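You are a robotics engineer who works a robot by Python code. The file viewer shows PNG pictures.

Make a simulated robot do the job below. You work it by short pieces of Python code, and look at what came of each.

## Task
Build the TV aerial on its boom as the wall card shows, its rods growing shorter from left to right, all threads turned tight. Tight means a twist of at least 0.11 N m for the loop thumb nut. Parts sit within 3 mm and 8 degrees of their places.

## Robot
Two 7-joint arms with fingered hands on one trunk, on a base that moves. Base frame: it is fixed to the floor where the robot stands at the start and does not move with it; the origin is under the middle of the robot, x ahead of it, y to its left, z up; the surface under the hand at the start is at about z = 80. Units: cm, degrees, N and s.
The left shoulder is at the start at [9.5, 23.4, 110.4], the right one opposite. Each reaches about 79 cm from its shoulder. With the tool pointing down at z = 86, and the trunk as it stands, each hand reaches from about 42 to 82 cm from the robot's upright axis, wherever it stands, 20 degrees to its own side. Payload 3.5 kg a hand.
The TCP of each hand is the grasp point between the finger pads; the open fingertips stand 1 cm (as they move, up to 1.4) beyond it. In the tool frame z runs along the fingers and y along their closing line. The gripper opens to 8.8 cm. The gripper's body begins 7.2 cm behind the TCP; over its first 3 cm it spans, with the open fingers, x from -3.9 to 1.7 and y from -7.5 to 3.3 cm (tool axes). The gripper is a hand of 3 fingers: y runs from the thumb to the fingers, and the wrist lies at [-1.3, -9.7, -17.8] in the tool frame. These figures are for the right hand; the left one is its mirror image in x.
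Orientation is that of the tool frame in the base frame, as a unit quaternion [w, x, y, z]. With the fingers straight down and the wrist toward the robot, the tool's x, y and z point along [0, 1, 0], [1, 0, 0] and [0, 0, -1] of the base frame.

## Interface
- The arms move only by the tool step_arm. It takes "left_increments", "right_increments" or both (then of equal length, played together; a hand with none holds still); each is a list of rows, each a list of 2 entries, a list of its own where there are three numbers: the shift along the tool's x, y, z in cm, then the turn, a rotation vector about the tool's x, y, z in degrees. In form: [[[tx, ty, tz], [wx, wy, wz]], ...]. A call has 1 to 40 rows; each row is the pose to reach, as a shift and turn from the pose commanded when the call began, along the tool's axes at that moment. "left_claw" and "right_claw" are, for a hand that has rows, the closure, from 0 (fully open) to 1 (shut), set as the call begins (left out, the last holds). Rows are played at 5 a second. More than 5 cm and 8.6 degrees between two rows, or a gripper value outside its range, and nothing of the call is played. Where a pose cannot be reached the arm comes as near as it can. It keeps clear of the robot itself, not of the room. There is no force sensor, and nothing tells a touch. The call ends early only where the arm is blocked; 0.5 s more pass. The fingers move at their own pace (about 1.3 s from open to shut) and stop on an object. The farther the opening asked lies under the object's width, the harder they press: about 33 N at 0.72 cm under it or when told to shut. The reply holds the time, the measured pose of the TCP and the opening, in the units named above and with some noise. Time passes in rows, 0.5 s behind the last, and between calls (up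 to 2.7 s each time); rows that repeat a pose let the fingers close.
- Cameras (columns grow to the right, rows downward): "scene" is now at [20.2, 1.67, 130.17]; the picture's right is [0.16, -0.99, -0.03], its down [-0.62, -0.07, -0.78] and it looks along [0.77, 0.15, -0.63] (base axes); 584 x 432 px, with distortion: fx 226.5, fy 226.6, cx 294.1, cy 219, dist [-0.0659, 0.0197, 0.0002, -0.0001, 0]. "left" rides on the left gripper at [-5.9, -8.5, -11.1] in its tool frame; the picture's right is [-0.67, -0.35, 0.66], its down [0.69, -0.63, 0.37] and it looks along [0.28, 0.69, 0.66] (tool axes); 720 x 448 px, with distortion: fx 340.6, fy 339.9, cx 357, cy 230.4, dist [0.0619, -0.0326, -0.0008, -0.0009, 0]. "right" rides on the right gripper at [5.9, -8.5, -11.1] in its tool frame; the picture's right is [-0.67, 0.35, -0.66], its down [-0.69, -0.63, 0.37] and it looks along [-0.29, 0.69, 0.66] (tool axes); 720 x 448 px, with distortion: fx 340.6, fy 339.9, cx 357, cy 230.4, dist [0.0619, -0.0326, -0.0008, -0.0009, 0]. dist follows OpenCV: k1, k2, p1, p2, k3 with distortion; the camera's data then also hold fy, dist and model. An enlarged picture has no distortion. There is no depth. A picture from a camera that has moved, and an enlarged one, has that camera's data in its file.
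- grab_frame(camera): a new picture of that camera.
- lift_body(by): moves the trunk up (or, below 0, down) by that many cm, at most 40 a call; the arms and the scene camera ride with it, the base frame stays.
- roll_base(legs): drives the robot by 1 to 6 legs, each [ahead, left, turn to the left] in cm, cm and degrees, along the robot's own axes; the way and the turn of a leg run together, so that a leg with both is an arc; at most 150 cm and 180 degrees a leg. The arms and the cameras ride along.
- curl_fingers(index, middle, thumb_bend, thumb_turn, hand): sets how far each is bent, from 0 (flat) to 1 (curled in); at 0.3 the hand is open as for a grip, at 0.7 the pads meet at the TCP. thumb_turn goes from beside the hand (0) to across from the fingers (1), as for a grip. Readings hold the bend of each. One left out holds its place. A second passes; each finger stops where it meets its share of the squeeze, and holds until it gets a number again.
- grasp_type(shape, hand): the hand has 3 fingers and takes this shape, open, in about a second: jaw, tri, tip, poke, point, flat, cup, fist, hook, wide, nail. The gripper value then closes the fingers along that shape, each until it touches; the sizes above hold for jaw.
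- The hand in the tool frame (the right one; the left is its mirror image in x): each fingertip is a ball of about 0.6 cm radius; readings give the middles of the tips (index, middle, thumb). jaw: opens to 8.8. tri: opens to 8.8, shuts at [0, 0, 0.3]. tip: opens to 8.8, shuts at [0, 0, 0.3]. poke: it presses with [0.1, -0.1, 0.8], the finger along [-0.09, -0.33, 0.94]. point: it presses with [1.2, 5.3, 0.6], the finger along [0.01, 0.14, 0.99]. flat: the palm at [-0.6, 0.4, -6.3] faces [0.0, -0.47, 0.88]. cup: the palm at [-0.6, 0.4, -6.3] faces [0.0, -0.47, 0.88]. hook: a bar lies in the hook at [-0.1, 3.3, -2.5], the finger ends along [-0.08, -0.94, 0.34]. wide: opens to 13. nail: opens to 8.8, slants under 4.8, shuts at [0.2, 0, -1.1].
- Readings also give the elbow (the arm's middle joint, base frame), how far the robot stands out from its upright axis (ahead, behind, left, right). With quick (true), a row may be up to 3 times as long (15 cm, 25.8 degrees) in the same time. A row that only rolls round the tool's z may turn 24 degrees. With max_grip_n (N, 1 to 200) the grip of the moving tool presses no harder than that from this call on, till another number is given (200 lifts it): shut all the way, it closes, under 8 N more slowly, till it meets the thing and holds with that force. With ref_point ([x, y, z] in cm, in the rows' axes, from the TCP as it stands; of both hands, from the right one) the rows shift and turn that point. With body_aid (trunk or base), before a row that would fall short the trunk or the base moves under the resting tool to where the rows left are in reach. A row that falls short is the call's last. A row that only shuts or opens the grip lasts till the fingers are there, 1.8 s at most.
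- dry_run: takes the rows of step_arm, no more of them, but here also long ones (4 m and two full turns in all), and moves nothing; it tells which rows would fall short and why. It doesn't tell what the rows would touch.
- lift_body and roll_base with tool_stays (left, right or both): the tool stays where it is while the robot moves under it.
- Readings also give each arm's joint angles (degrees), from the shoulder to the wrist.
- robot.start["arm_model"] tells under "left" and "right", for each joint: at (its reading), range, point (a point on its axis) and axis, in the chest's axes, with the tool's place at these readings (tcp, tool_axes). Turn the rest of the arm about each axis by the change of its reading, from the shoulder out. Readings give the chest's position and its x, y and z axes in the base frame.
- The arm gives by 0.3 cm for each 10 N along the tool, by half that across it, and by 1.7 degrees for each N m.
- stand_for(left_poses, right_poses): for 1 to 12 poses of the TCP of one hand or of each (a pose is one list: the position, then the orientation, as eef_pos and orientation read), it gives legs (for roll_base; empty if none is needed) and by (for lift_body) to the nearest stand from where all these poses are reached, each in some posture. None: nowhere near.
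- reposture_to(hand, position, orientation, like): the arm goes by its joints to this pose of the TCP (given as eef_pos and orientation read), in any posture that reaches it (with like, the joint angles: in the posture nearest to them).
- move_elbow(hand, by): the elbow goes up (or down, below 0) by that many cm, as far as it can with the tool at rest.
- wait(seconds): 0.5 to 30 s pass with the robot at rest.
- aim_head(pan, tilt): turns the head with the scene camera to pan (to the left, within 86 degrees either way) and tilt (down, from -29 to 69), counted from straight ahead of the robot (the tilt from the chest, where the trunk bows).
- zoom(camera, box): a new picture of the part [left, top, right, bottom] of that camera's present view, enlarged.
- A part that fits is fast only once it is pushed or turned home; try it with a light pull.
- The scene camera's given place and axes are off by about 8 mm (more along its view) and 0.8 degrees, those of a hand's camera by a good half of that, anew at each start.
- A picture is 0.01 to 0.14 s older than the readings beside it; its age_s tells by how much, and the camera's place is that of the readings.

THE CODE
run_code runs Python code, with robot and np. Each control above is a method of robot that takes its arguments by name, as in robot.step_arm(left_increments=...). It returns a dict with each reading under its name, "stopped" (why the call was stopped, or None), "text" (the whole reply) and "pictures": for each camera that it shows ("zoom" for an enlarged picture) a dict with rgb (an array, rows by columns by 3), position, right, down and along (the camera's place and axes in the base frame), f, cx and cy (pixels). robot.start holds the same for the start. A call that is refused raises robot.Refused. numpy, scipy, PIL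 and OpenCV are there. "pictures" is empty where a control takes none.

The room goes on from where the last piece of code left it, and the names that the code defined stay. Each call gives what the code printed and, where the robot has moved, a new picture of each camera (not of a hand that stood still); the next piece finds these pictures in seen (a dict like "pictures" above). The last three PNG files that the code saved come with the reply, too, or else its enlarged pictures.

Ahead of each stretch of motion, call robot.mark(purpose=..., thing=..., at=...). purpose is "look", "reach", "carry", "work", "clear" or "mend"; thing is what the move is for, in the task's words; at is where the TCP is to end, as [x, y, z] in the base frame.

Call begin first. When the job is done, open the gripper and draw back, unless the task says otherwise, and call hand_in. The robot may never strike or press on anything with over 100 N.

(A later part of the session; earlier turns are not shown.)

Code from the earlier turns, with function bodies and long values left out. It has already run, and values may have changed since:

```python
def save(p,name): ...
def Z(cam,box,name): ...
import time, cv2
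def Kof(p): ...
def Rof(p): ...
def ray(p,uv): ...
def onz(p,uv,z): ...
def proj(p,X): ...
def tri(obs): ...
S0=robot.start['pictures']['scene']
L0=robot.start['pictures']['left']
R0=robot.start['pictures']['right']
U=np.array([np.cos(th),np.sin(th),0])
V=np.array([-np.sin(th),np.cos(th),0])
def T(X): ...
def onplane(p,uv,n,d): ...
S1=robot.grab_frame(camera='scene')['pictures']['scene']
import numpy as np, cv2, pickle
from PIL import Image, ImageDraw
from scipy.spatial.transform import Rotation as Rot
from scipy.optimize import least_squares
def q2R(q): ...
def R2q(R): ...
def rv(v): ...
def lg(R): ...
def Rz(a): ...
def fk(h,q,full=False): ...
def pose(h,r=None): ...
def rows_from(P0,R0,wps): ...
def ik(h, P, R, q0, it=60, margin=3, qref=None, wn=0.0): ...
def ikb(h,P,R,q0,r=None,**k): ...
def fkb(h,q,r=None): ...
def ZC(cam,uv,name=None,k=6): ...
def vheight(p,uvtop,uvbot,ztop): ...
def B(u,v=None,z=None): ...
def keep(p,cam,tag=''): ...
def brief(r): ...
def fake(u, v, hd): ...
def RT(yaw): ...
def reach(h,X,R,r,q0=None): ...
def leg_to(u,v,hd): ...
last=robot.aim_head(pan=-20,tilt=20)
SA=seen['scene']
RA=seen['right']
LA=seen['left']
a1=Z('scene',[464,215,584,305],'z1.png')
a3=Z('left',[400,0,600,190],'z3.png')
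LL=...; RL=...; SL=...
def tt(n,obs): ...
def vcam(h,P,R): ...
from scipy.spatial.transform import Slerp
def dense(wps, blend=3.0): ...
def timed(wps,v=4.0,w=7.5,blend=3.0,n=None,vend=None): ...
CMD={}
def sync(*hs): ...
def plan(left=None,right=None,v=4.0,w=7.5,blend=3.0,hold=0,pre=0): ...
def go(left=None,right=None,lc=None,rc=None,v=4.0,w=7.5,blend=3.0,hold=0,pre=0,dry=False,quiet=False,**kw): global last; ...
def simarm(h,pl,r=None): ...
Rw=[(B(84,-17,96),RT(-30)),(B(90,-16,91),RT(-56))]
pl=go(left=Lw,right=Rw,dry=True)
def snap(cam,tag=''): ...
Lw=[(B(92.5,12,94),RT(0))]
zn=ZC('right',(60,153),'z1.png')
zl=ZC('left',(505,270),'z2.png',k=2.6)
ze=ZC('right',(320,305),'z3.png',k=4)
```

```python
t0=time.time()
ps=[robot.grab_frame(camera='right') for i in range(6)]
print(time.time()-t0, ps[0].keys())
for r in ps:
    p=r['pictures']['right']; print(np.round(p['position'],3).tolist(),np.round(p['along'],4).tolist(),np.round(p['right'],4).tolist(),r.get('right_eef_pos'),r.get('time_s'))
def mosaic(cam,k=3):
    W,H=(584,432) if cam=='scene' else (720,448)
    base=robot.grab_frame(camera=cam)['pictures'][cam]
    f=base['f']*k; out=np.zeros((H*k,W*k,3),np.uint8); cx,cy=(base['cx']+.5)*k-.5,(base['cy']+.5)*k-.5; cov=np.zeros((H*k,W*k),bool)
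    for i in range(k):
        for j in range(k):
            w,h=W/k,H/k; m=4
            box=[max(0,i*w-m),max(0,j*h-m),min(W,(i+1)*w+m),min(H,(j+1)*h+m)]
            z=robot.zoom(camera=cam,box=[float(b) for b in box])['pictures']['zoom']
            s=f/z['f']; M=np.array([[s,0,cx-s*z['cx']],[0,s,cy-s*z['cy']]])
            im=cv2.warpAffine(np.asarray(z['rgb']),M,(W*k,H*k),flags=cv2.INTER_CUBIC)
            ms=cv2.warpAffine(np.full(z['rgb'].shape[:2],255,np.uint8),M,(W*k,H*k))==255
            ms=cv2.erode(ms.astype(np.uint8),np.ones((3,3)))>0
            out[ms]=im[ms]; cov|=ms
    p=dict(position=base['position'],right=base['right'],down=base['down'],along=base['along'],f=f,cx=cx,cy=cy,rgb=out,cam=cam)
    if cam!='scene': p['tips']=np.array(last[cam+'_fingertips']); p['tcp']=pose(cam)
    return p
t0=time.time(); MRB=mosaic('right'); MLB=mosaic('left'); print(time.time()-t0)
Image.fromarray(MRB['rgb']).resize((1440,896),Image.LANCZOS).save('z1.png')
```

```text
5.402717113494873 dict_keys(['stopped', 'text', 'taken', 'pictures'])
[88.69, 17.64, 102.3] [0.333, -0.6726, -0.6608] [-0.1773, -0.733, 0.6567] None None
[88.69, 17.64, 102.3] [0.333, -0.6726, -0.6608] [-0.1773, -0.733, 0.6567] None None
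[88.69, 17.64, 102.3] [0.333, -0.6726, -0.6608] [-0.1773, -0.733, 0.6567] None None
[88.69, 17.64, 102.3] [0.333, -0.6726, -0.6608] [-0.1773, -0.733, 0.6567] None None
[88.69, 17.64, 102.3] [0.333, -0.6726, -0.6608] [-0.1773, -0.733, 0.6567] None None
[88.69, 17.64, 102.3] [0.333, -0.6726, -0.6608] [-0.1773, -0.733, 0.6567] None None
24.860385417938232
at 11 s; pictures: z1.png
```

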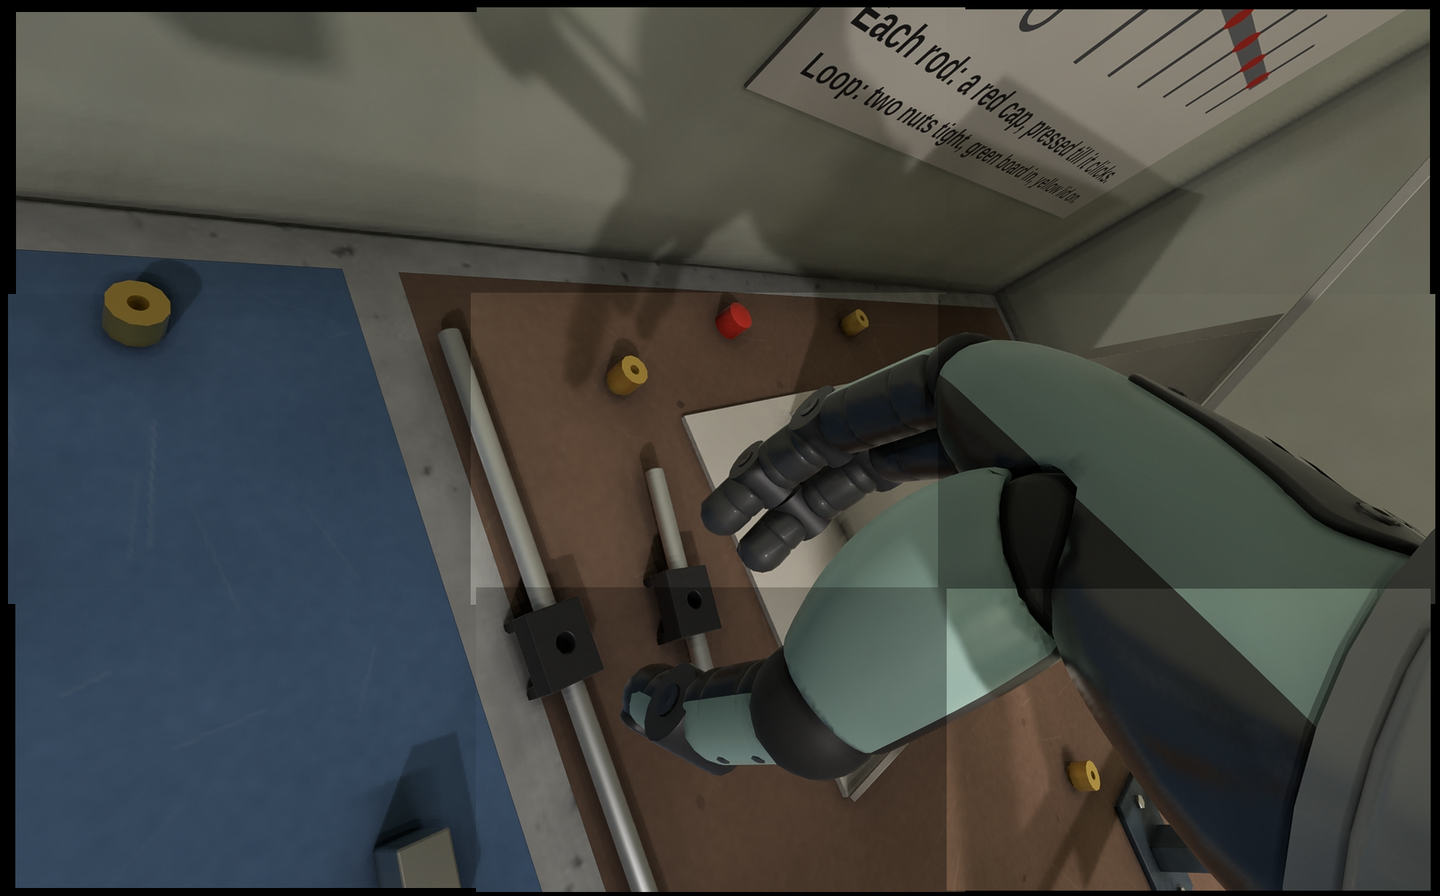

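```python
CAL={c:np.zeros(6) for c in ('left','right','scene')}
def cor(p,cal=None):
    if p.get('cor'): return p
    c=(cal or CAL)[p['cam']]; R=Rof(p); R2=R@rv(c[3:]); q=dict(p)
    q['position']=np.array(p['position'])+R@c[:3]; q['right'],q['down'],q['along']=R2[:,0],R2[:,1],R2[:,2]; q['cor']=True
    return q
def zm(cam,uv,k=6):
    p=dict(ZC(cam,uv,None,k)); p['cam']=cam
    if cam!='scene': p['tips']=np.array(last[cam+'_fingertips']); p['tcp']=pose(cam)
    return p
def ballpts(p,X,r,n=60):
    d=X-p['position']; D=np.linalg.norm(d); d=d/D; a=np.cross(d,[0.3,0.2,1]); a/=np.linalg.norm(a); b=np.cross(d,a)
    t=np.linspace(0,2*np.pi,n); rr=r*np.sqrt(1-r*r/D/D)
    return X-d*r*r/D+rr*(np.outer(np.cos(t),a)+np.outer(np.sin(t),b))
def draw(p,curves,name=None,gain=1.0,gamma=1.0,grid=0):
    im=np.clip(255*(np.asarray(p['rgb'])/255.*gain)**gamma,0,255).astype(np.uint8).copy()
    if grid:
        for x in range(0,im.shape[1],grid):
            cv2.line(im,(x,0),(x,6),(255,255,0),1); cv2.putText(im,str(x),(x+2,16),0,0.35,(255,255,0))
        for y in range(0,im.shape[0],grid):
            cv2.line(im,(0,y),(6,y),(255,255,0),1); cv2.putText(im,str(y),(8,y+4),0,0.35,(255,255,0))
    for c,col in curves:
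        uv=np.atleast_2d(proj(p,c))
        if len(uv)==1: cv2.drawMarker(im,tuple(int(round(x)) for x in uv[0]),col,cv2.MARKER_CROSS,12,1)
        else: cv2.polylines(im,[np.round(uv*16).astype(np.int32)],False,col,1,cv2.LINE_AA,4)
    if name: Image.fromarray(im).save(name)
    return im
def tipcurves(p):
    P,R=p['tcp']; return [(ballpts(p,P+R@t,0.6),(0,255,0)) for t in p['tips']]
ft1=zm('right',(378,262)); ft2=zm('left',(338,250)); ft3=zm('right',(335,352)); ft4=zm('left',(400,378))
a=[draw(cor(p),tipcurves(cor(p)),gamma=0.6) for p in (ft1,ft3,ft2,ft4)]
Image.fromarray(np.vstack([np.hstack(a[:2]),np.hstack(a[2:])])).save('z1.png')
```

```text
at 11 s; pictures: z1.png
```

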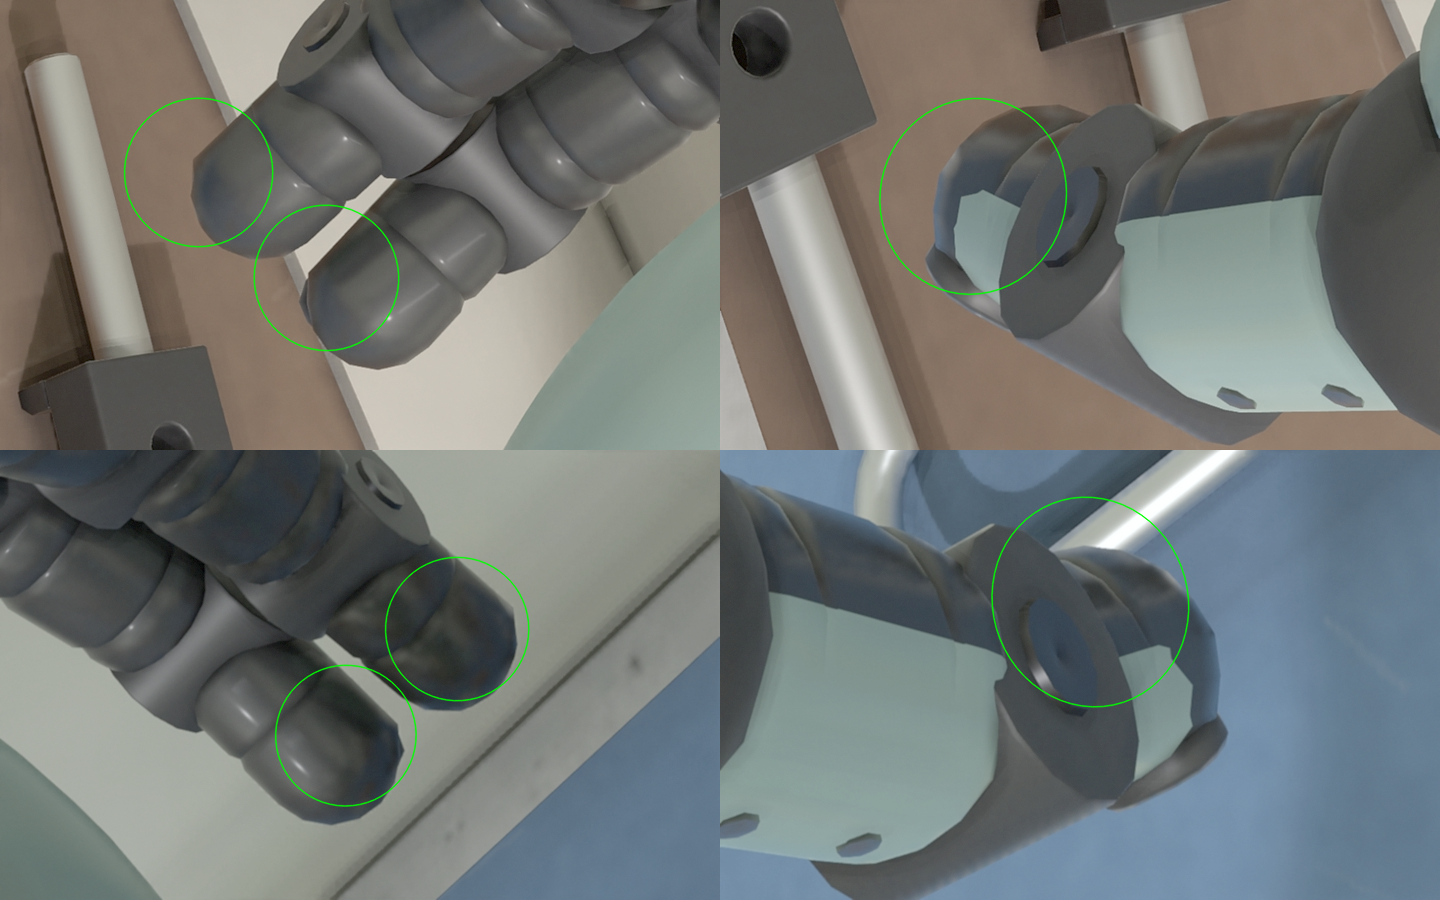

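```python
def ortho(p,X0,half,res,hv=None):
    # top view, table axes: up = +u, right = -v
    hv=hv or half
    nu=int(round(half/res)); nv=int(round(hv/res))
    gu,gv=np.meshgrid(-np.arange(-nu,nu+1)*res,-np.arange(-nv,nv+1)*res,indexing='ij')
    X=X0+gu[...,None]*U+gv[...,None]*V
    c=(X-p['position'])@Rof(p); x=c[...,0]/c[...,2]; y=c[...,1]/c[...,2]
    d=p.get('dist',None)
    if d is not None:
        r2=x*x+y*y; k=1+d[0]*r2+d[1]*r2*r2
        x,y=x*k+2*d[2]*x*y+d[3]*(r2+2*x*x),y*k+d[2]*(r2+2*y*y)+2*d[3]*x*y
        x[r2>3]=99
    mx=(x*p['f']+p['cx']).astype(np.float32); my=(y*p.get('fy',p['f'])+p['cy']).astype(np.float32); mx[c[...,2]<=0]=-9
    return cv2.remap(np.asarray(p['rgb']),mx,my,cv2.INTER_CUBIC)
def inview(p,X,m=8):
    c=(X-p['position'])@Rof(p)
    if c[2]<=0 or (c[0]**2+c[1]**2)/c[2]**2>2.8: return False
    u,v=proj(p,X); H,W=p['rgb'].shape[:2]; return m<u<W-m and m<v<H-m
def match(pr,p,X,th=0.9,sr=1.6,res=0.03):
    a=ortho(pr,X,th,res).astype(np.float32); b=ortho(p,X,th+sr,res).astype(np.float32)
    s=np.linalg.norm(X-p['position'])/p['f']/res*0.55; s0=np.linalg.norm(X-pr['position'])/pr['f']/res*0.55
    if s>s0: a=cv2.GaussianBlur(a,(0,0),np.sqrt(s*s-s0*s0)+.01)
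    elif s0>s: b=cv2.GaussianBlur(b,(0,0),np.sqrt(s0*s0-s*s)+.01)
    m=cv2.matchTemplate(b,a,cv2.TM_CCOEFF_NORMED); _,sc,_,(j,i)=cv2.minMaxLoc(m); c=(m.shape[0]-1)/2
    Y=X-(i-c)*res*U-(j-c)*res*V
    return proj(p,Y),sc,Y
VW=dict(R0=dict(R0,cam='right'),RL=dict(RL,cam='right'),RA=dict(RA,cam='right'),RB=MRB,L0=dict(L0,cam='left'),LL=dict(LL,cam='left'),LA=dict(LA,cam='left'),LB=MLB,S0=dict(S0,cam='scene'),S1=dict(S1,cam='scene'),SL=dict(SL,cam='scene'),SA=dict(SA,cam='scene'))
k=1.5
def fromzoom(z,uv,ref): 
    o,v=ray(z,uv); return proj(VW[ref],o+v*30)
LM={'blueBR':('RB',(343*k,268*k),79.6,0.9),'brownBL':('RB',(400*k,272*k),79.6,0.9),'nut2':('RB',(138*k,302*k),80.8,1.0),'nutS':('RB',(635*k,369*k),81,0.6),
 'holeD':('RB',(566*k,642*k),81.2,1.0),'holeE':('RB',(694*k,599*k),81.2,1.0),'plate':('RB',(683*k,415*k),79.9,0.9),'nutS2':('RB',(1092*k,776*k),81,0.6),
 'loopN':('LB',fromzoom(zl,(453,345),'LB'),81.2,0.9),'loopF':('LB',fromzoom(zl,(224,80),'LB'),81.2,0.9),
 'holeC':('LL',(619,69),81.2,1.1),'hole1':('LL',(464,204),81.2,1.1),'lidc':('LL',(595,203),81,1.0),'boltL':('RL',(172,215),80.4,1.1)}
OBS={}
def find(names=None,views=None,minsc=0.7,sr=1.6):
    for n,(ref,uv,z,th) in LM.items():
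        if names and n not in names: continue
        pr=cor(VW[ref]); X=onz(pr,uv,z); OBS.setdefault(n,{})[ref]=np.array(uv,float); s=n+' '
        for vn,p in VW.items():
            if vn==ref or (views and vn not in views): continue
            p=cor(p)
            if not inview(p,X): continue
            u,sc,Y=match(pr,p,X,th,sr)
            if sc>minsc: OBS[n][vn]=u
            else: OBS[n].pop(vn,None)
            s+=f" {vn}:{sc:.2f}{T(Y-X)[:2].round(1).tolist()}"
        print(s)
find()
```

```text
blueBR  RA:0.97[0.5, 0.1] L0:0.95[1.0, -0.3] LL:0.94[1.0, -0.4] S0:0.88[-0.5, 0.6] S1:0.87[-0.3, 0.1] SA:0.87[-0.4, 0.7]
brownBL  R0:0.99[0.4, -0.2] RA:0.99[0.5, 0.1] L0:0.97[0.9, -0.3] LL:0.96[0.9, -0.5] S0:0.93[-0.8, 0.8] S1:0.92[-0.2, 0.2] SA:0.96[-0.6, 0.7]
nut2  RA:0.78[0.6, 0.1] L0:0.70[1.5, -0.4] LL:0.70[1.5, -0.5] LB:0.90[0.0, -0.2] S0:0.56[0.2, 0.6] S1:0.46[0.2, -0.0] SL:0.62[0.5, 0.2] SA:0.66[-0.1, 0.6]
nutS  R0:0.81[0.6, 0.2] RL:0.78[0.7, 0.5] RA:0.90[0.7, 0.3] L0:0.66[0.8, -0.2] S0:0.52[1.3, 0.2] SA:0.50[-1.6, -0.6]
holeD  R0:0.97[0.6, -0.1] RA:0.97[0.7, 0.1] L0:0.90[0.7, -0.0] LL:0.91[0.7, -0.2] S0:0.75[-0.3, 0.8] S1:0.78[-0.1, 0.2] SA:0.78[-0.2, 0.9]
holeE  R0:0.79[0.7, -0.0] RL:0.82[0.7, 0.3] RA:0.83[0.7, 0.2] L0:0.73[0.6, 0.1] S0:0.76[-0.2, 1.0] SA:0.62[0.9, 1.6]
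plate  R0:0.98[0.6, 0.1] RL:0.98[0.6, 0.3] RA:0.98[0.7, 0.3] L0:0.99[0.6, -0.0] S0:0.97[-0.6, 1.0] SA:0.98[-0.4, 1.1]
nutS2  R0:0.95[1.4, 0.9] RL:0.90[1.4, 1.1] S0:0.67[-0.8, -0.3] SA:0.50[0.5, 1.0]
loopN  L0:0.94[1.2, -0.2] LL:0.92[1.1, -0.3] LA:0.96[0.4, -0.4] S0:0.78[-0.2, -0.1] S1:0.84[-0.4, -0.3] SL:0.90[-0.2, -0.1] SA:0.91[-0.3, -0.0]
loopF  L0:0.88[1.1, -0.2] LL:0.87[1.1, -0.3] LA:0.97[0.3, -0.5] S0:0.51[-0.4, -0.7] S1:0.63[-0.5, -0.4] SL:0.78[-0.4, -0.0] SA:0.79[-0.8, -0.0]
holeC  R0:0.41[-1.3, -1.3] RL:0.42[-1.6, -1.1] L0:0.97[0.1, 0.2] S0:0.73[-0.1, 0.6] S1:0.78[-0.3, 0.2] SA:0.71[0.0, 0.7]
hole1  L0:0.95[0.1, 0.2] S0:0.69[-0.5, 0.3] S1:0.82[-0.7, -0.0] SL:0.74[-0.6, 0.1] SA:0.81[-0.4, 0.3]
lidc  L0:0.96[0.2, 0.1] S0:0.87[-0.6, -0.1] S1:0.91[-1.0, -0.2] SL:0.86[-0.5, 0.0] SA:0.85[0.2, 0.1]
boltL  R0:0.92[0.1, -0.2] S0:0.72[-0.7, 0.8] SA:0.71[-0.4, 1.0]
at 11 s; pictures: none, as the robot has not moved
```

```python
TIPOBS=[(ft1,0,(265,187)),(ft1,1,(378,297)),(ft3,2,(310,203)),(ft2,0,(446,190)),(ft2,1,(332,302)),(ft4,2,(402,205))]
def fastproj(pos,R,p,X):
    c=(X-pos)@R; return c[...,:2]/c[...,2:3],c[...,2]
def norm_uv(p,uv):
    o,v=ray(p,uv); c=v@Rof(p); return c[:2]/c[2]
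PTS={}; PERR={}
def ba(cams=('left','right','scene'),tipsig=0.08,verbose=True,posig=0.03,rotsig=0.06):
    names=[n for n in OBS if len(OBS[n])>=2]; vs=sorted({v for n in names for v in OBS[n]})
    ob=[(i,vs.index(v),norm_uv(VW[v],uv),(0.7 if VW[v]['f']<400 else 1.2 if VW[v]['f']<1200 else 2)/VW[v]['f']) for i,n in enumerate(names) for v,uv in OBS[n].items()]
    pi=np.array([o[0] for o in ob]); vi=np.array([o[1] for o in ob]); nu=np.array([o[2] for o in ob]); sg=np.array([o[3] for o in ob])
    X0=np.array([tri([(cor(VW[v]),uv) for v,uv in OBS[n].items()])[0] for n in names])
    tob=[(p,p['tcp'][0]+p['tcp'][1]@p['tips'][i],norm_uv(p,uv)) for p,i,uv in TIPOBS]
    CN=['left','right','scene']; R0s=np.array([Rof(VW[v]) for v in vs]); P0s=np.array([VW[v]['position'] for v in vs]); ci=np.array([CN.index(VW[v]['cam']) for v in vs])
    ws=np.array([[posig]*3+[rotsig]*3 if VW[v]['cam']!='scene' else [.15]*3+[.15]*3 for v in vs])
    def res(x,split=False):
        c=x[:18].reshape(3,6); e=x[18:18+6*len(vs)].reshape(-1,6); X=x[18+6*len(vs):].reshape(-1,3)
        d=c[ci]+e; Rs=R0s@Rot.from_rotvec(np.radians(d[:,3:])).as_matrix(); Ps=P0s+np.einsum('nij,nj->ni',R0s,d[:,:3])
        cc=np.einsum('ni,nij->nj',X[pi]-Ps[vi],Rs[vi]); r1=(cc[:,:2]/cc[:,2:]-nu)/np.sqrt(sg**2+(0.025/cc[:,2])**2)[:,None]
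        r2=[]
        for p,Xt,n in tob:
            cl=c[CN.index(p['cam'])]; R=Rof(p); q,dz=fastproj(p['position']+R@cl[:3],R@rv(cl[3:]),p,Xt); r2.append((q-n)*dz/tipsig)
        r3=(c/np.array([[.35,.35,.45,.4,.4,.4]]*2+[[.6,.6,.9,.6,.6,.6]])).ravel(); r4=(e/ws).ravel()
        if split: return r1,np.array(r2),c,e,X
        a=np.linalg.norm(r1,axis=1,keepdims=True); r1=r1/np.sqrt(np.sqrt(1+(a/2)**2))
        return np.r_[r1.ravel(),np.ravel(r2),r3,r4]
    x0=np.r_[np.ravel([CAL[c] for c in CN]),np.zeros(6*len(vs)),X0.ravel()]
    s=least_squares(res,x0,method='lm' if len(res(x0))>len(x0) else 'trf',max_nfev=20000); r1,r2,c,e,X=res(s.x,True)
    cov=np.linalg.inv(s.jac.T@s.jac); sd=np.sqrt(np.diag(cov))
    for i,n in enumerate(CN): CAL[n]=c[i].copy(); print(n,c[i],'sd',sd[6*i:6*i+6])
    for i,v in enumerate(vs): PERR[v]=e[i]
    for i,n in enumerate(names):
        PTS[n]=X[i]
        if verbose: print(n,T(X[i]),sd[18+6*len(vs)+3*i:][:3],{vs[vi[k]]:round(float(np.linalg.norm(r1[k])),1) for k in np.where(pi==i)[0]})
    print('tips',(r2*tipsig).round(2).tolist()); print('pose err',{v:e[i].round(2).tolist() for i,v in enumerate(vs) if np.abs(e[i]/ws[i]).max()>1.5})
ba(verbose=False)
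for n in LM:
    if n in PTS: LM[n]=(LM[n][0],LM[n][1],PTS[n][2],LM[n][3])
find(sr=0.8); ba()
```

```text
left [-0.07 -0.17  0.68 -0.41  0.28 -0.43] sd [0.06 0.06 0.12 0.11 0.13 0.14]
right [-0.36 -0.05 -0.06  0.24 -0.21  0.21] sd [0.07 0.06 0.13 0.13 0.15 0.14]
scene [ 0.53 -0.34 -0.02  0.2  -0.36  0.04] sd [0.19 0.23 0.16 0.2  0.15 0.15]
tips [[-0.11, -0.01], [-0.0, -0.06], [0.06, 0.04], [0.07, -0.02], [0.05, -0.04], [-0.13, 0.02]]
pose err {}
blueBR  RA:0.97[-0.2, 0.1] L0:0.95[0.2, -0.0] LL:0.94[-0.2, 0.1] S0:0.89[0.2, 0.0] S1:0.87[-0.1, -0.1] SA:0.87[0.1, -0.0]
brownBL  R0:0.99[0.1, -0.1] RA:0.99[-0.1, 0.1] L0:0.97[0.2, -0.1] LL:0.96[-0.1, -0.0] S0:0.93[0.1, 0.1] S1:0.92[-0.1, -0.0] SA:0.96[0.0, -0.0]
nut2  RA:0.77[-0.1, 0.1] L0:0.69[0.4, -0.1] LL:0.69[0.1, -0.0] LB:0.90[-0.0, 0.0] S0:0.56[0.8, 0.1] S1:0.45[0.2, -0.1] SL:0.61[0.1, -0.0] SA:0.64[0.2, -0.1]
nutS  R0:0.84[-0.0, -0.1] RL:0.80[-0.1, 0.1] RA:0.90[-0.1, 0.1] L0:0.70[0.0, -0.0] S0:0.39[0.8, -0.3] SA:0.55[-0.1, 0.0]
holeD  R0:0.97[0.0, -0.1] RA:0.97[-0.1, 0.1] L0:0.89[0.1, 0.0] LL:0.90[-0.1, 0.0] S0:0.74[0.2, 0.1] S1:0.77[-0.1, -0.0] SA:0.79[-0.0, 0.0]
holeE  R0:0.77[0.1, -0.1] RL:0.81[-0.1, 0.1] RA:0.82[-0.1, 0.1] L0:0.74[0.1, 0.0] S0:0.76[0.1, 0.1] SA:0.57[0.8, 0.5]
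plate  R0:0.98[0.1, -0.1] RL:0.98[-0.1, 0.1] RA:0.98[-0.1, 0.1] L0:0.99[0.0, 0.0] S0:0.97[-0.0, -0.0] SA:0.98[-0.1, -0.0]
nutS2  R0:0.96[0.0, -0.0] RL:0.90[-0.1, 0.2] S0:0.42[0.8, -0.8] SA:0.91[-0.2, 0.1]
loopN  L0:0.93[0.2, 0.0] LL:0.92[-0.1, -0.0] LA:0.96[-0.1, -0.1] S0:0.77[0.3, -0.0] S1:0.83[-0.2, -0.1] SL:0.89[-0.1, -0.0] SA:0.91[-0.1, -0.1]
loopF  L0:0.87[0.2, -0.0] LL:0.85[-0.2, -0.1] LA:0.97[-0.1, -0.0] S0:0.51[0.1, -0.0] S1:0.63[0.1, -0.1] SL:0.78[-0.0, 0.0] SA:0.79[-0.1, -0.1]
holeC  R0:0.30[0.2, -0.4] RL:0.34[0.1, -0.2] L0:0.96[0.1, 0.1] S0:0.74[0.2, 0.0] S1:0.75[-0.1, 0.0] SA:0.71[0.1, -0.0]
hole1  L0:0.95[0.2, 0.1] S0:0.73[0.2, 0.1] S1:0.85[-0.0, 0.1] SL:0.74[-0.1, 0.1] SA:0.82[-0.0, 0.1]
lidc  L0:0.96[0.1, 0.1] S0:0.87[-0.1, -0.1] S1:0.91[-0.3, -0.0] SL:0.85[0.1, 0.1] SA:0.85[0.1, 0.1]
boltL  R0:0.92[0.1, -0.1] S0:0.71[0.0, -0.1] SA:0.70[0.0, -0.1]
left [-0.08 -0.17  0.69 -0.42  0.29 -0.45] sd [0.06 0.06 0.12 0.11 0.13 0.14]
right [-0.36 -0.06 -0.09  0.19 -0.22  0.23] sd [0.07 0.06 0.12 0.13 0.14 0.13]
scene [ 0.53 -0.33 -0.01  0.19 -0.36  0.03] sd [0.19 0.22 0.16 0.19 0.15 0.15]
blueBR [105.27 -15.62  79.91] [0.14 0.08 0.18] {'RB': 0.1, 'RA': 0.5, 'L0': 0.2, 'LL': 0.5, 'S0': 0.2, 'S1': 0.4, 'SA': 0.4}
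brownBL [105.29 -17.68  79.86] [0.13 0.08 0.16] {'RB': 0.1, 'R0': 0.3, 'RA': 0.3, 'L0': 0.3, 'LL': 0.2, 'S0': 0.3, 'S1': 0.4, 'SA': 0.1}
nut2 [102.87  -9.39  81.3 ] [0.12 0.08 0.16] {'RB': 0.0, 'RA': 0.2, 'LB': 0.1}
nutS [100.   -25.93  81.41] [0.09 0.09 0.14] {'RB': 0.2, 'R0': 0.3, 'RL': 0.6, 'RA': 0.2, 'L0': 0.4}
holeD [ 90.12 -18.26  81.43] [0.07 0.07 0.12] {'RB': 0.1, 'R0': 0.6, 'RA': 0.2, 'L0': 0.1, 'LL': 0.3, 'S0': 0.4, 'S1': 0.4, 'SA': 0.3}
holeE [ 89.79 -24.34  81.46] [0.07 0.08 0.12] {'RB': 0.0, 'R0': 0.5, 'RL': 0.2, 'RA': 0.1, 'L0': 0.2, 'S0': 0.4}
plate [ 98.02 -29.05  80.18] [0.09 0.09 0.14] {'RB': 0.0, 'R0': 0.4, 'RL': 0.1, 'RA': 0.2, 'L0': 0.2, 'S0': 0.3, 'SA': 0.1}
nutS2 [ 69.38 -51.55  81.26] [0.11 0.11 0.17] {'RB': 0.2, 'R0': 0.4, 'RL': 0.2, 'SA': 0.5}
loopN [92.13  8.24 81.46] [0.09 0.07 0.16] {'LB': 0.2, 'L0': 0.7, 'LL': 0.4, 'LA': 0.5, 'S0': 0.6, 'S1': 0.2, 'SL': 0.3, 'SA': 0.5}
loopF [102.57   8.2   81.4 ] [0.17 0.08 0.22] {'LB': 0.1, 'L0': 0.4, 'LL': 0.2, 'LA': 0.2, 'SL': 0.2, 'SA': 0.2}
holeC [ 64.87 -14.61  81.31] [0.16 0.11 0.25] {'LL': 0.4, 'L0': 0.5, 'S0': 0.4, 'S1': 0.2, 'SA': 0.4}
hole1 [70.36  4.25 81.25] [0.17 0.09 0.26] {'LL': 0.5, 'L0': 0.7, 'S1': 0.4, 'SL': 0.6, 'SA': 0.4, 'S0': 0.2}
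lidc [59.08 -1.54 80.36] [0.11 0.08 0.24] {'LL': 0.3, 'L0': 0.2, 'S0': 0.9, 'S1': 1.4, 'SL': 0.7, 'SA': 0.6}
boltL [ 57.49 -27.71  80.46] [0.14 0.09 0.27] {'RL': 0.4, 'R0': 0.4, 'S0': 0.3, 'SA': 0.3}
tips [[-0.12, -0.01], [-0.01, -0.06], [0.07, 0.03], [0.07, -0.02], [0.05, -0.04], [-0.13, 0.03]]
pose err {}
at 11 s; pictures: none, as the robot has not moved
```

```python
a3['cam']='left'; zl['cam']='left'; ze['cam']='right'; zn['cam']='right'
zl2=zm('left',(492,258),5)
draw(zl2,[],'z1.png',gamma=0.55,grid=50)
im=draw(a3,[],gamma=0.55)[160:340,220:460]; Image.fromarray(im).resize((960,720),Image.BICUBIC).save('z2.png')
c=cor(ze); cs=[onz(c,uv,81.45) for uv in [(413,145),(487,135),(521,262),(440,281)]]
print([T(x) for x in cs],T(np.mean(cs,0)),T(onz(c,(466,203),81.45)))
print('rod e ends',T(onz(cor(MRB),(654*1.5,469*1.5),81.2)))
c=cor(zn); print('nut dia',np.linalg.norm(onz(c,(257,185),81.1)-onz(c,(461,215),81.1)),np.linalg.norm(onz(c,(325,196),81.1)-onz(c,(396,205),81.1)),vheight(c,(389,270),(377,336),81.1))
```

```text
[array([ 91.23, -23.62,  81.45]), array([ 90.9 , -25.61,  81.45]), array([ 88.28, -25.22,  81.45]), array([ 88.63, -23.05,  81.45])] [ 89.76 -24.37  81.45] [ 89.79 -24.39  81.45]
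rod e ends [ 95.45 -25.09  81.2 ]
nut dia 1.388792384779229 0.48356564273313335 1.218567772639421
at 11 s; pictures: z1.png, z2.png
```

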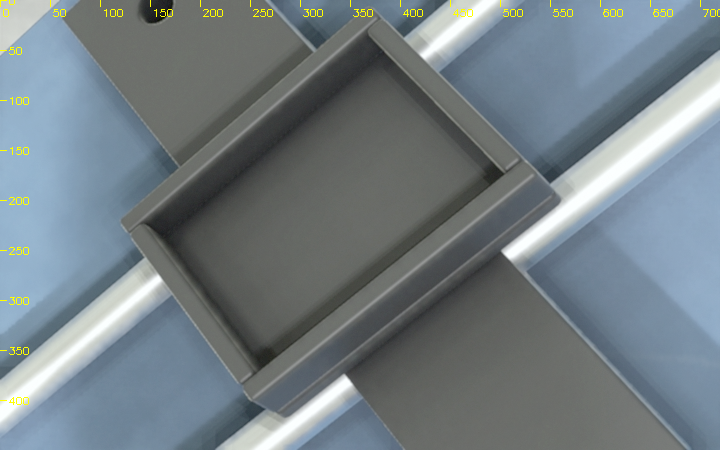

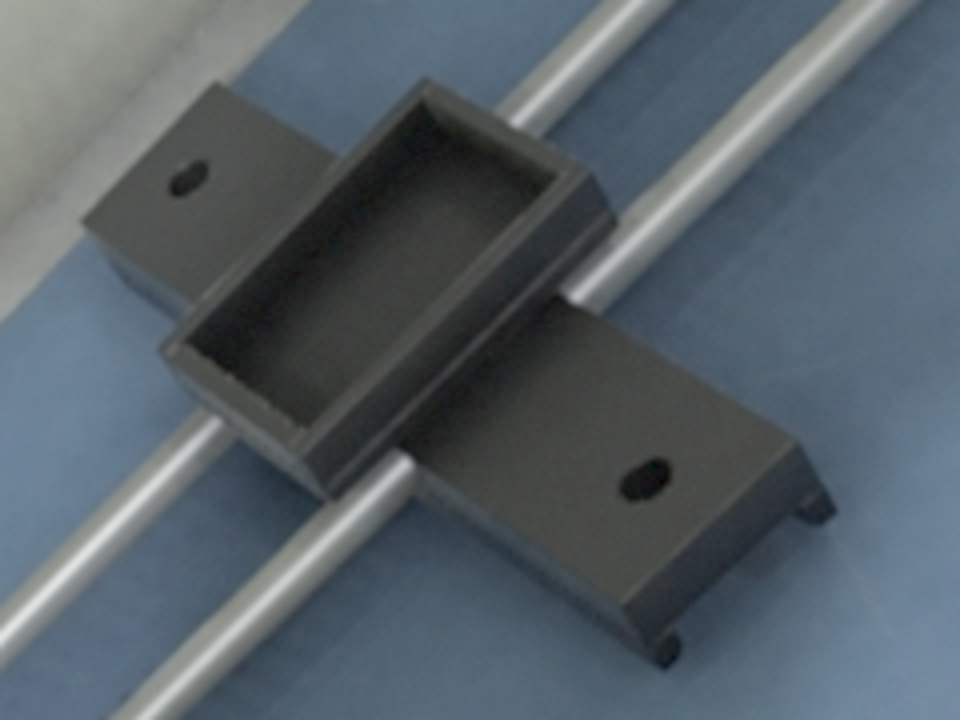

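```python
zs=[zm('right',uv) for uv in [(315,187),(428,160),(545,390)]]
a=[draw(z,[],gamma=0.7,grid=50) for z in [zn]+zs]
Image.fromarray(np.vstack([np.hstack(a[:2]),np.hstack(a[2:])])).save('z1.png')
obs=[((372,13),(425,77)),((533,172),(592,170)),((251,399),(298,455)),((121,224),(160,350))]
bx=[]
for a_,b_ in obs:
    X,e=tri([(cor(zl2),a_),(cor(a3),(220+(b_[0]+.5)/4-.5,160+(b_[1]+.5)/4-.5))]); print(T(X),e); bx.append(X)
zb_=np.mean(bx,0)[2]; print(T(np.mean(bx,0)))
c=[onz(cor(zl2),o[0],zb_) for o in obs]; print([T(x) for x in c],[round(np.linalg.norm(c[k]-c[k-1]),2) for k in range(4)])
print(vheight(cor(zl2),(533,172),(560,201),zb_),vheight(cor(zl2),(251,399),(281,417),zb_))
print('plate',[T(onz(cor(zl),uv,81.45)) for uv in [(239,31),(176,87),(445,419),(538,352)]],[T(onz(cor(zl),uv,81.45)) for uv in [(224,80),(453,345),(439,346),(468,345)]])
```

```text
[98.92  5.87 82.65] [0.03, 0.03]
[95.61  5.83 82.47] [0.08, 0.08]
[95.56 10.61 82.6 ] [0.04, 0.04]
[98.98 10.57 82.63] [0.08, 0.08]
[97.27  8.22 82.59]
[array([98.99,  5.89, 82.59]), array([95.6 ,  5.89, 82.59]), array([95.6 , 10.64, 82.59]), array([99.08, 10.64, 82.59])] [np.float64(4.75), np.float64(3.39), np.float64(4.75), np.float64(3.48)]
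1.157186947946022 1.0053685636678207
plate [array([103.58,   6.84,  81.45]), array([103.66,   9.54,  81.45]), array([90.93,  9.51, 81.45]), array([90.96,  6.94, 81.45])] [array([102.54,   8.21,  81.45]), array([92.14,  8.26, 81.45]), array([92.3 ,  8.52, 81.45]), array([91.94,  8.  , 81.45])]
at 11 s; pictures: z1.png
```

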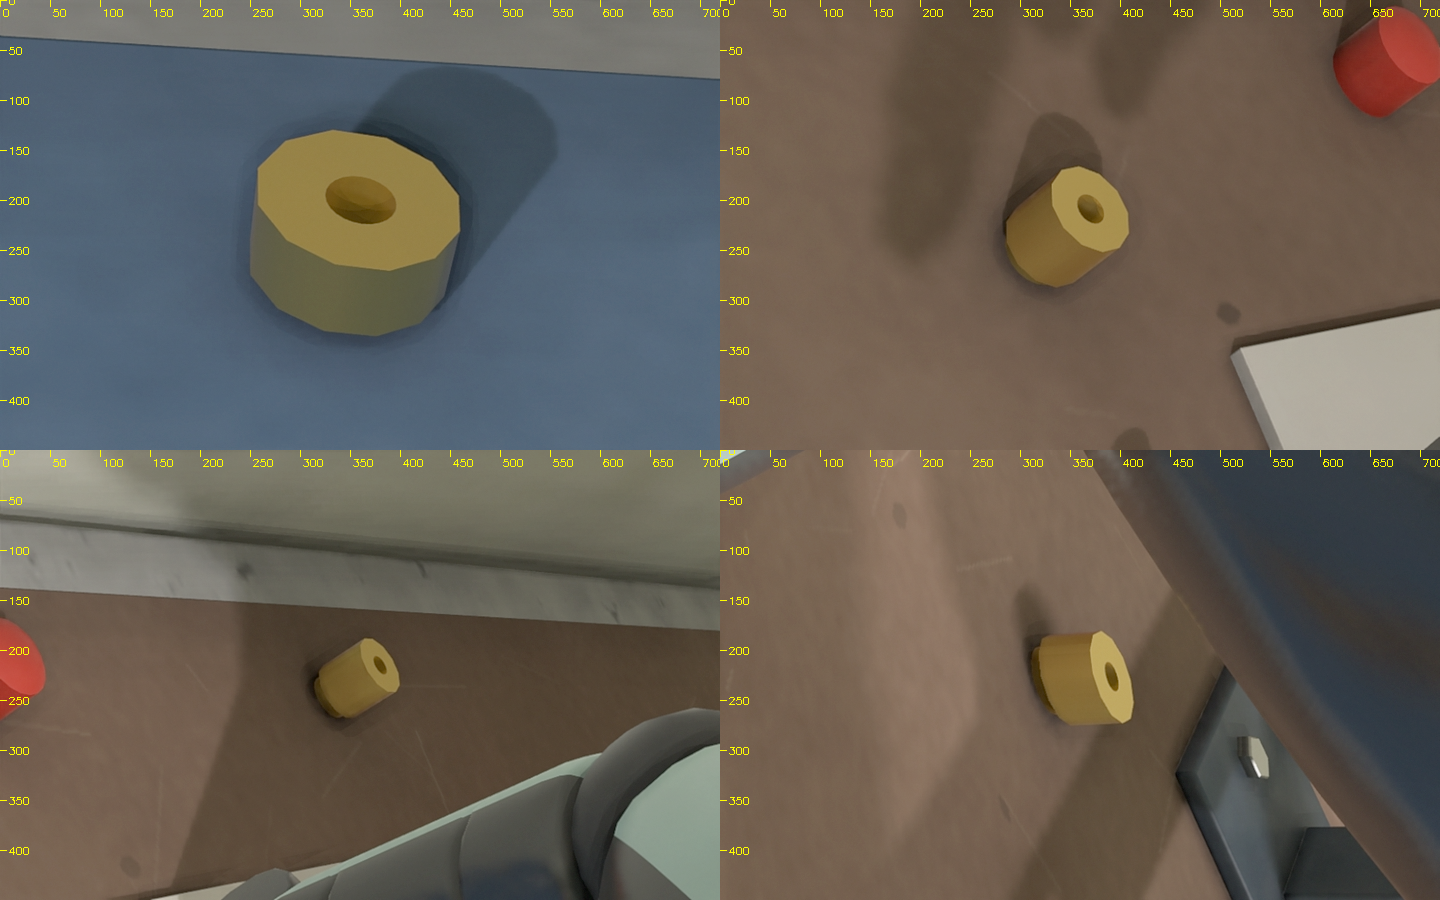

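```python
def ogrid(p,X,half,res,hv=None,step=1.0,gamma=0.7,gain=1):
    im=ortho(p,X,half,res,hv); im=np.clip(255*(im/255.*gain)**gamma,0,255).astype(np.uint8).copy(); H,W=im.shape[:2]; t=T(X)
    for u in np.arange(np.ceil((t[0]-half)/step)*step,t[0]+half,step):
        y=int(round(H//2-(u-t[0])/res)); cv2.line(im,(0,y),(10,y),(255,255,0),1); cv2.putText(im,f'{u:g}',(12,y+4),0,0.4,(255,255,0))
        for v in np.arange(np.ceil((t[1]-(hv or half))/step)*step,t[1]+(hv or half),step):
            x=int(round(W//2-(v-t[1])/res)); cv2.circle(im,(x,y),1,(0,255,255),-1)
    for v in np.arange(np.ceil((t[1]-(hv or half))/step)*step,t[1]+(hv or half),step):
        x=int(round(W//2-(v-t[1])/res)); cv2.line(im,(x,0),(x,10),(255,255,0),1); cv2.putText(im,f'{v:g}',(x-10,22),0,0.4,(255,255,0))
    return im
a1['cam']='scene'
ims=[]
for z,uv in zip([zn]+zs,[(361,200),(370,208),(379,214),(392,226)]):
    c=cor(z); X=onz(c,uv,81.35); print(T(X))
    o=ortho(c,X,1.5,0.0075); ims.append(np.clip(255*(o/255.)**.7,0,255).astype(np.uint8).copy())
    for r_,col in ((0.7,(255,0,0)),(0.25,(255,0,0))): cv2.circle(ims[-1],(200,200),int(r_/0.0075),col,1)
Image.fromarray(np.hstack(ims)).save('z1.png')
for z,t_,b_ in [(zn,(389,270),(377,336)),(zs[0],(385,252),(338,287)),(zs[1],(388,245),(355,265)),(zs[2],(405,273),(353,273))]: print(vheight(cor(z),t_,b_,81.35))
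```

```text
[102.83  -9.39  81.35]
[100.04 -25.99  81.35]
[102.94 -48.18  81.35]
[ 69.42 -51.62  81.35]
1.2040913078606832
1.2050206174411555
0.939852654999772
1.0911194078610302
at 11 s; pictures: z1.png
```

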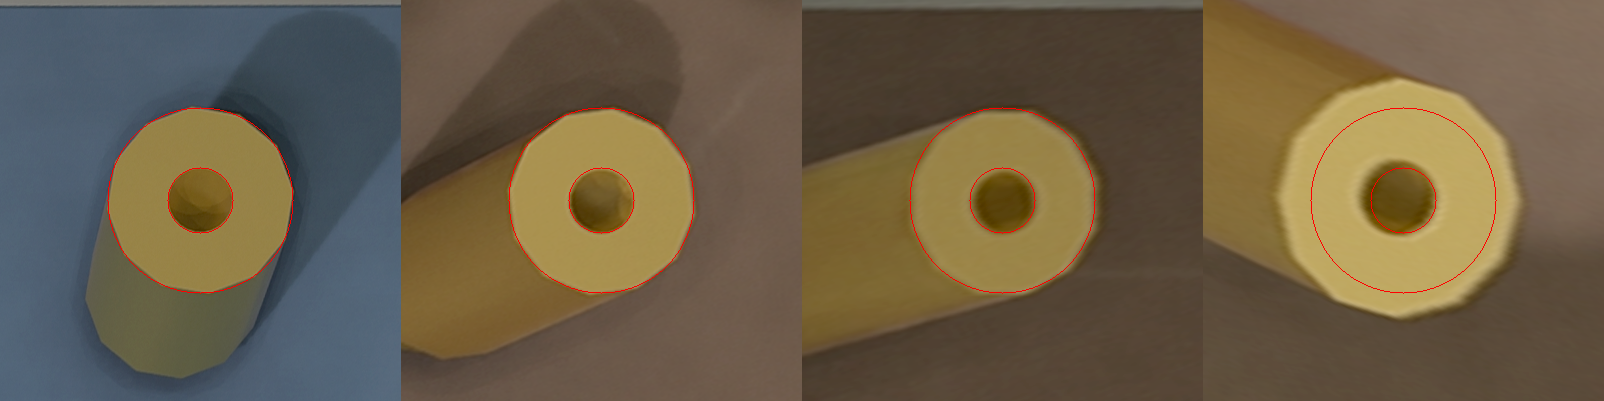

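```python
c=cor(MRB); P,R=MRB['tcp']
def intool(c,uv,x):
    P,R=c['tcp']; o,v=ray(c,uv); o=R.T@(o-P); v=R.T@v; return o+v*(x-o[0])/v[0]
for n,uv,x in [('mcp',(965,345),1.2),('pip',(808,405),1.3),('dip',(745,460),1.2),('pipout',(822,386),0.9),('thumb ip',(668,705),0.8),('thumb mcp',(800,720),0.5),('thumb mcp out',(830,778),0.3),('back',(1150,378),0.8)]:
    print(n,intool(c,(uv[0]*1.5,uv[1]*1.5),x))
def tt(n,obs):
    X,e=tri([(cor(VW[v]) if isinstance(v,str) else cor(v),uv) for v,uv in obs]); print(n,T(X),e); return X
tt('card BL',[('R0',(234,147)),('RL',(262,111)),('RA',(257,339)),('RB',(853*1.5,800*1.5))])
tt('card TL',[('S0',(351,132)),('SA',(319,107)),('RA',(497,129))])
tt('card TR',[('R0',(519,149)),('RL',(571,121)),('SA',(456,114))])
print('back edge',T(onz(c,(300*1.5,224*1.5),79.85)),T(onz(c,(998*1.5,293*1.5),79.85)))
Image.fromarray(ogrid(cor(MRB),B(90,-21.5,81.1),13,0.03,7,step=2)).save('z1.png')
Image.fromarray(ogrid(cor(ze),B(89.8,-24.4,81.45),3,0.01,step=1,gamma=0.5)).save('z2.png')
Image.fromarray(ogrid(cor(VW['RA']),B(90,-21.5,81.0),13,0.03,7,step=2)).save('z3.png')
```

```text
mcp [ 1.2   2.62 -6.73]
pip [ 1.3   3.65 -2.74]
dip [ 1.2   2.87 -0.92]
pipout [ 0.9  5.3 -2.3]
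thumb ip [ 0.8  -3.55 -1.66]
thumb mcp [ 0.5  -4.02 -4.51]
thumb mcp out [ 0.3  -4.76 -5.09]
back [ 0.8  -0.11 -9.33]
card BL [ 78.79 -30.15  80.19] [0.16, 0.13, 0.11, 0.06]
card TL [ 92.89 -29.05 106.36] [0.06, 0.11, 0.07]
card TR [ 95.4  -71.5  106.32] [0.27, 0.2, 0.14]
back edge [107.02 -14.69  79.85] [107.37 -83.41  79.85]
at 11 s; pictures: z1.png, z2.png, z3.png
```

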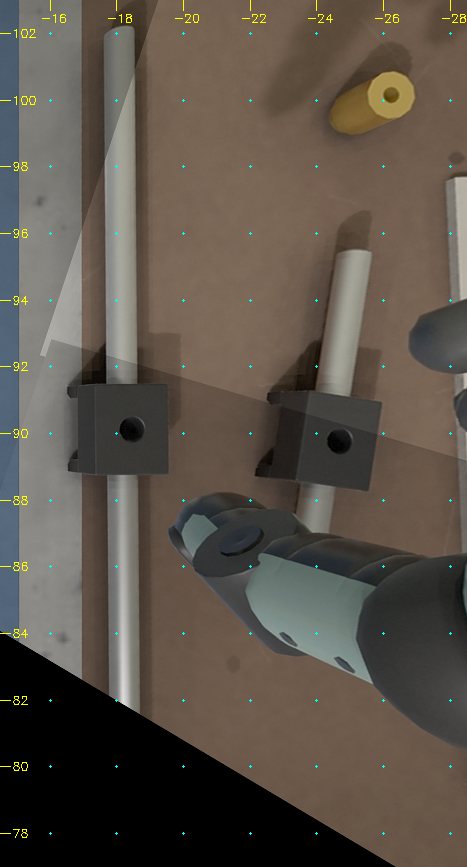

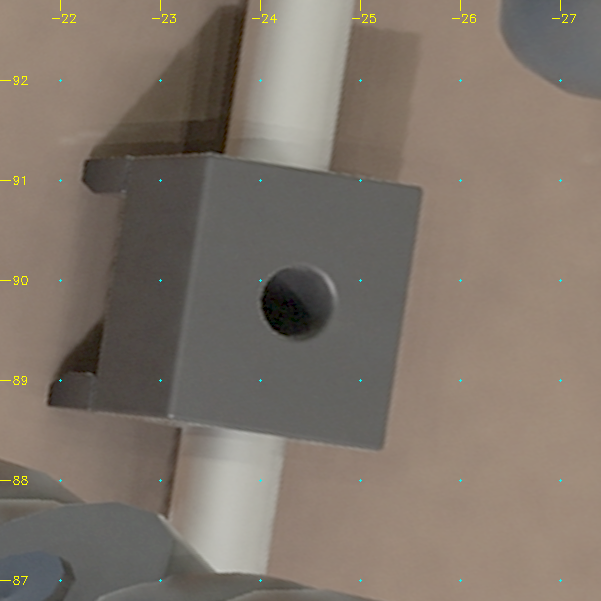

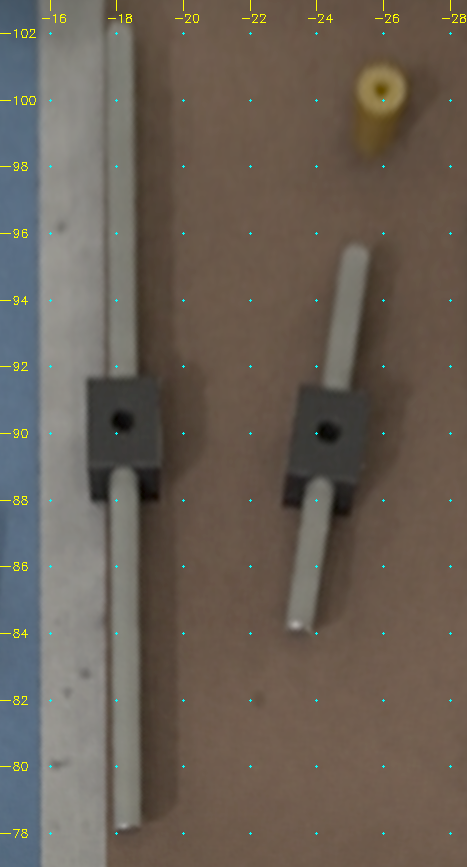

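```python
gE=(89.78,-24.38); yE=-98.5; gL=(97.27,8.22)
robot.mark(purpose='reach',thing='loop and shortest rod',at=[float(x) for x in B(*gE,81.4)])
Lw=[(B(gL[0],gL[1],88),RT(-0.3)),(B(gL[0],gL[1],85),RT(-0.3))]
Rw=[(B(gE[0],gE[1]+1.5,87),RT(yE+5)),(B(gE[0],gE[1],84),RT(yE))]
pl=go(left=Lw,right=Rw,dry=True); print(simarm('right',pl)[-1].round(0),simarm('left',pl)[-1].round(0))
go(left=Lw,right=Rw,lc=0.44,rc=0.6,hold=1)
MRC=mosaic('right'); MLC=mosaic('left')
```

```text
rows 8 every row is in reach
left fingertips at the last pose, as now bent (base frame): [[95.1, 33.4, 84.9], [94.7, 34.7, 84.9], [88.7, 32.2, 84.9]]
right fingertips at the last pose, as now bent (base frame): [[93.7, -2.7, 83.9], [92.3, -2.9, 83.9], [92.7, 2.1, 84.0]]
[  65.  -28.  104.  121.   34. -100.   46. -144.  137. -102.    0.    0.] [ 64.  26.  97. 102.  39. -55.  60.  80. -88.  67.   0.   0.]
t=13.4 stop=None
 left: T=[97.35  8.07 85.13] rot=[-0.1  0.1 -0.2] w=5.02 q=[102, 39, -54, 62, 81, -89, 68] elb=[64. 26. 97.]
 right: T=[ 89.72 -24.49  84.11] rot=[  0.   -0.2 -98.5] w=3.56 q=[123, 36, -104, 49, -139, 135, -98] elb=[ 64. -29. 105.]
 base T=[20.79 -3.8 ] hd=15.2 chest=[29.14 -4.06 98.05] cx=[0.8962, 0.2432, -0.3711] travel=[-7.7, 37.8] out=[82.7, 25.6, 37.4, 32.8]
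  err left [ 0.08 -0.15  0.13] [-0.09  0.07  0.09]
  err right [-0.06 -0.11  0.11] [-0.11 -0.12  0.04]
at 13 s; pictures: scene, right, left, 120_zoom.png, 121_zoom.png, 122_zoom.png
```

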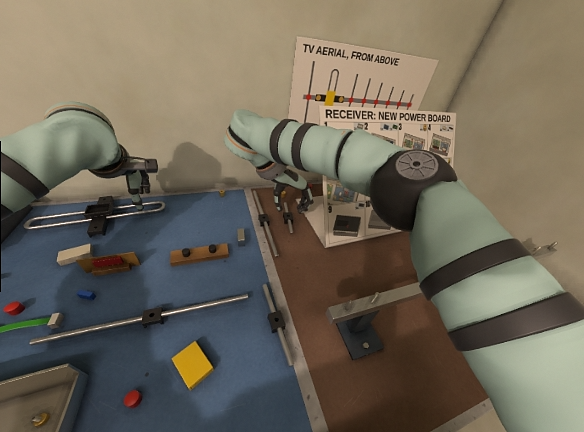

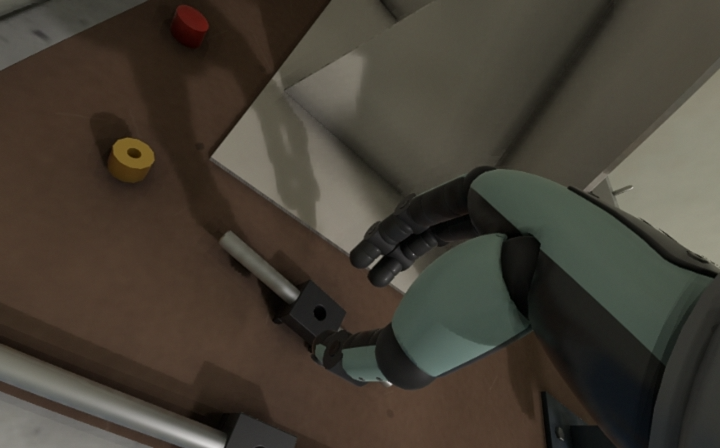

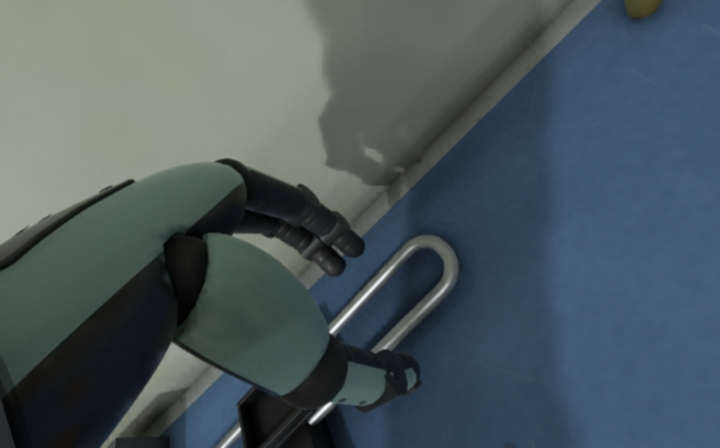

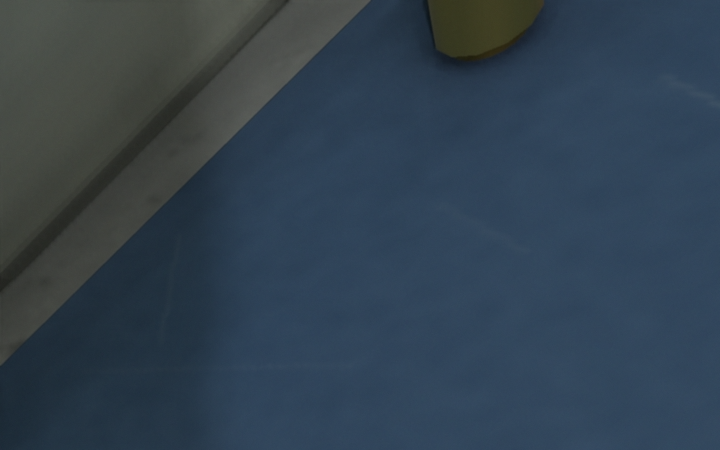

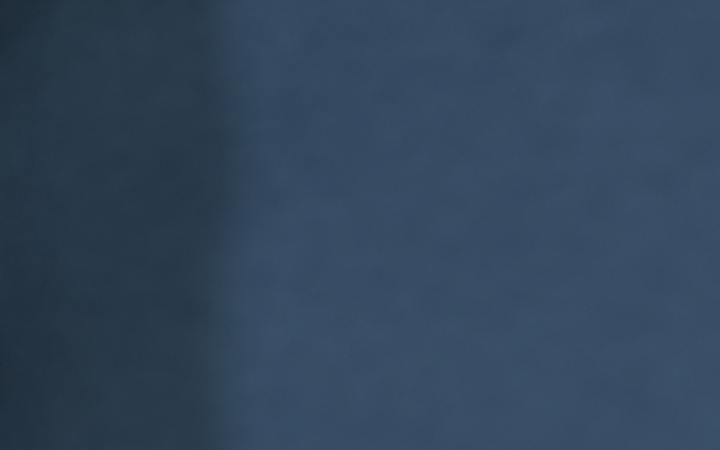

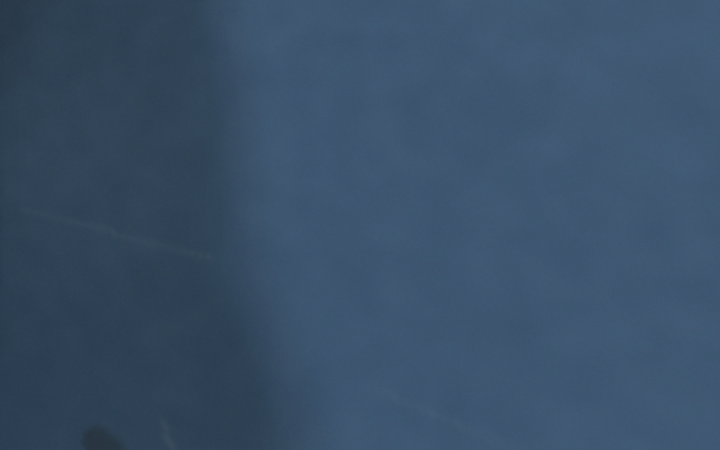

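```python
SC=dict(seen['scene'],cam='scene'); VW['SC']=SC; VW['RC']=MRC; VW['LC']=MLC
z=zm('scene',(98,213),3.5); draw(z,[],'z1.png',gamma=0.7,grid=50)
a=ogrid(cor(z),B(97,15,81.2),9,0.04,17,step=2)
b=ogrid(cor(MLC),B(97,15,81.0),9,0.04,17,step=2)
Image.fromarray(np.vstack([a,b])).save('z2.png')
d=cv2.absdiff(np.asarray(SC['rgb']),np.asarray(SA['rgb'])); Image.fromarray(np.clip(d*2,0,255).astype(np.uint8)).resize((1168,864)).save('z3.png')
```

```text
at 13 s; pictures: z1.png, z2.png, z3.png
```

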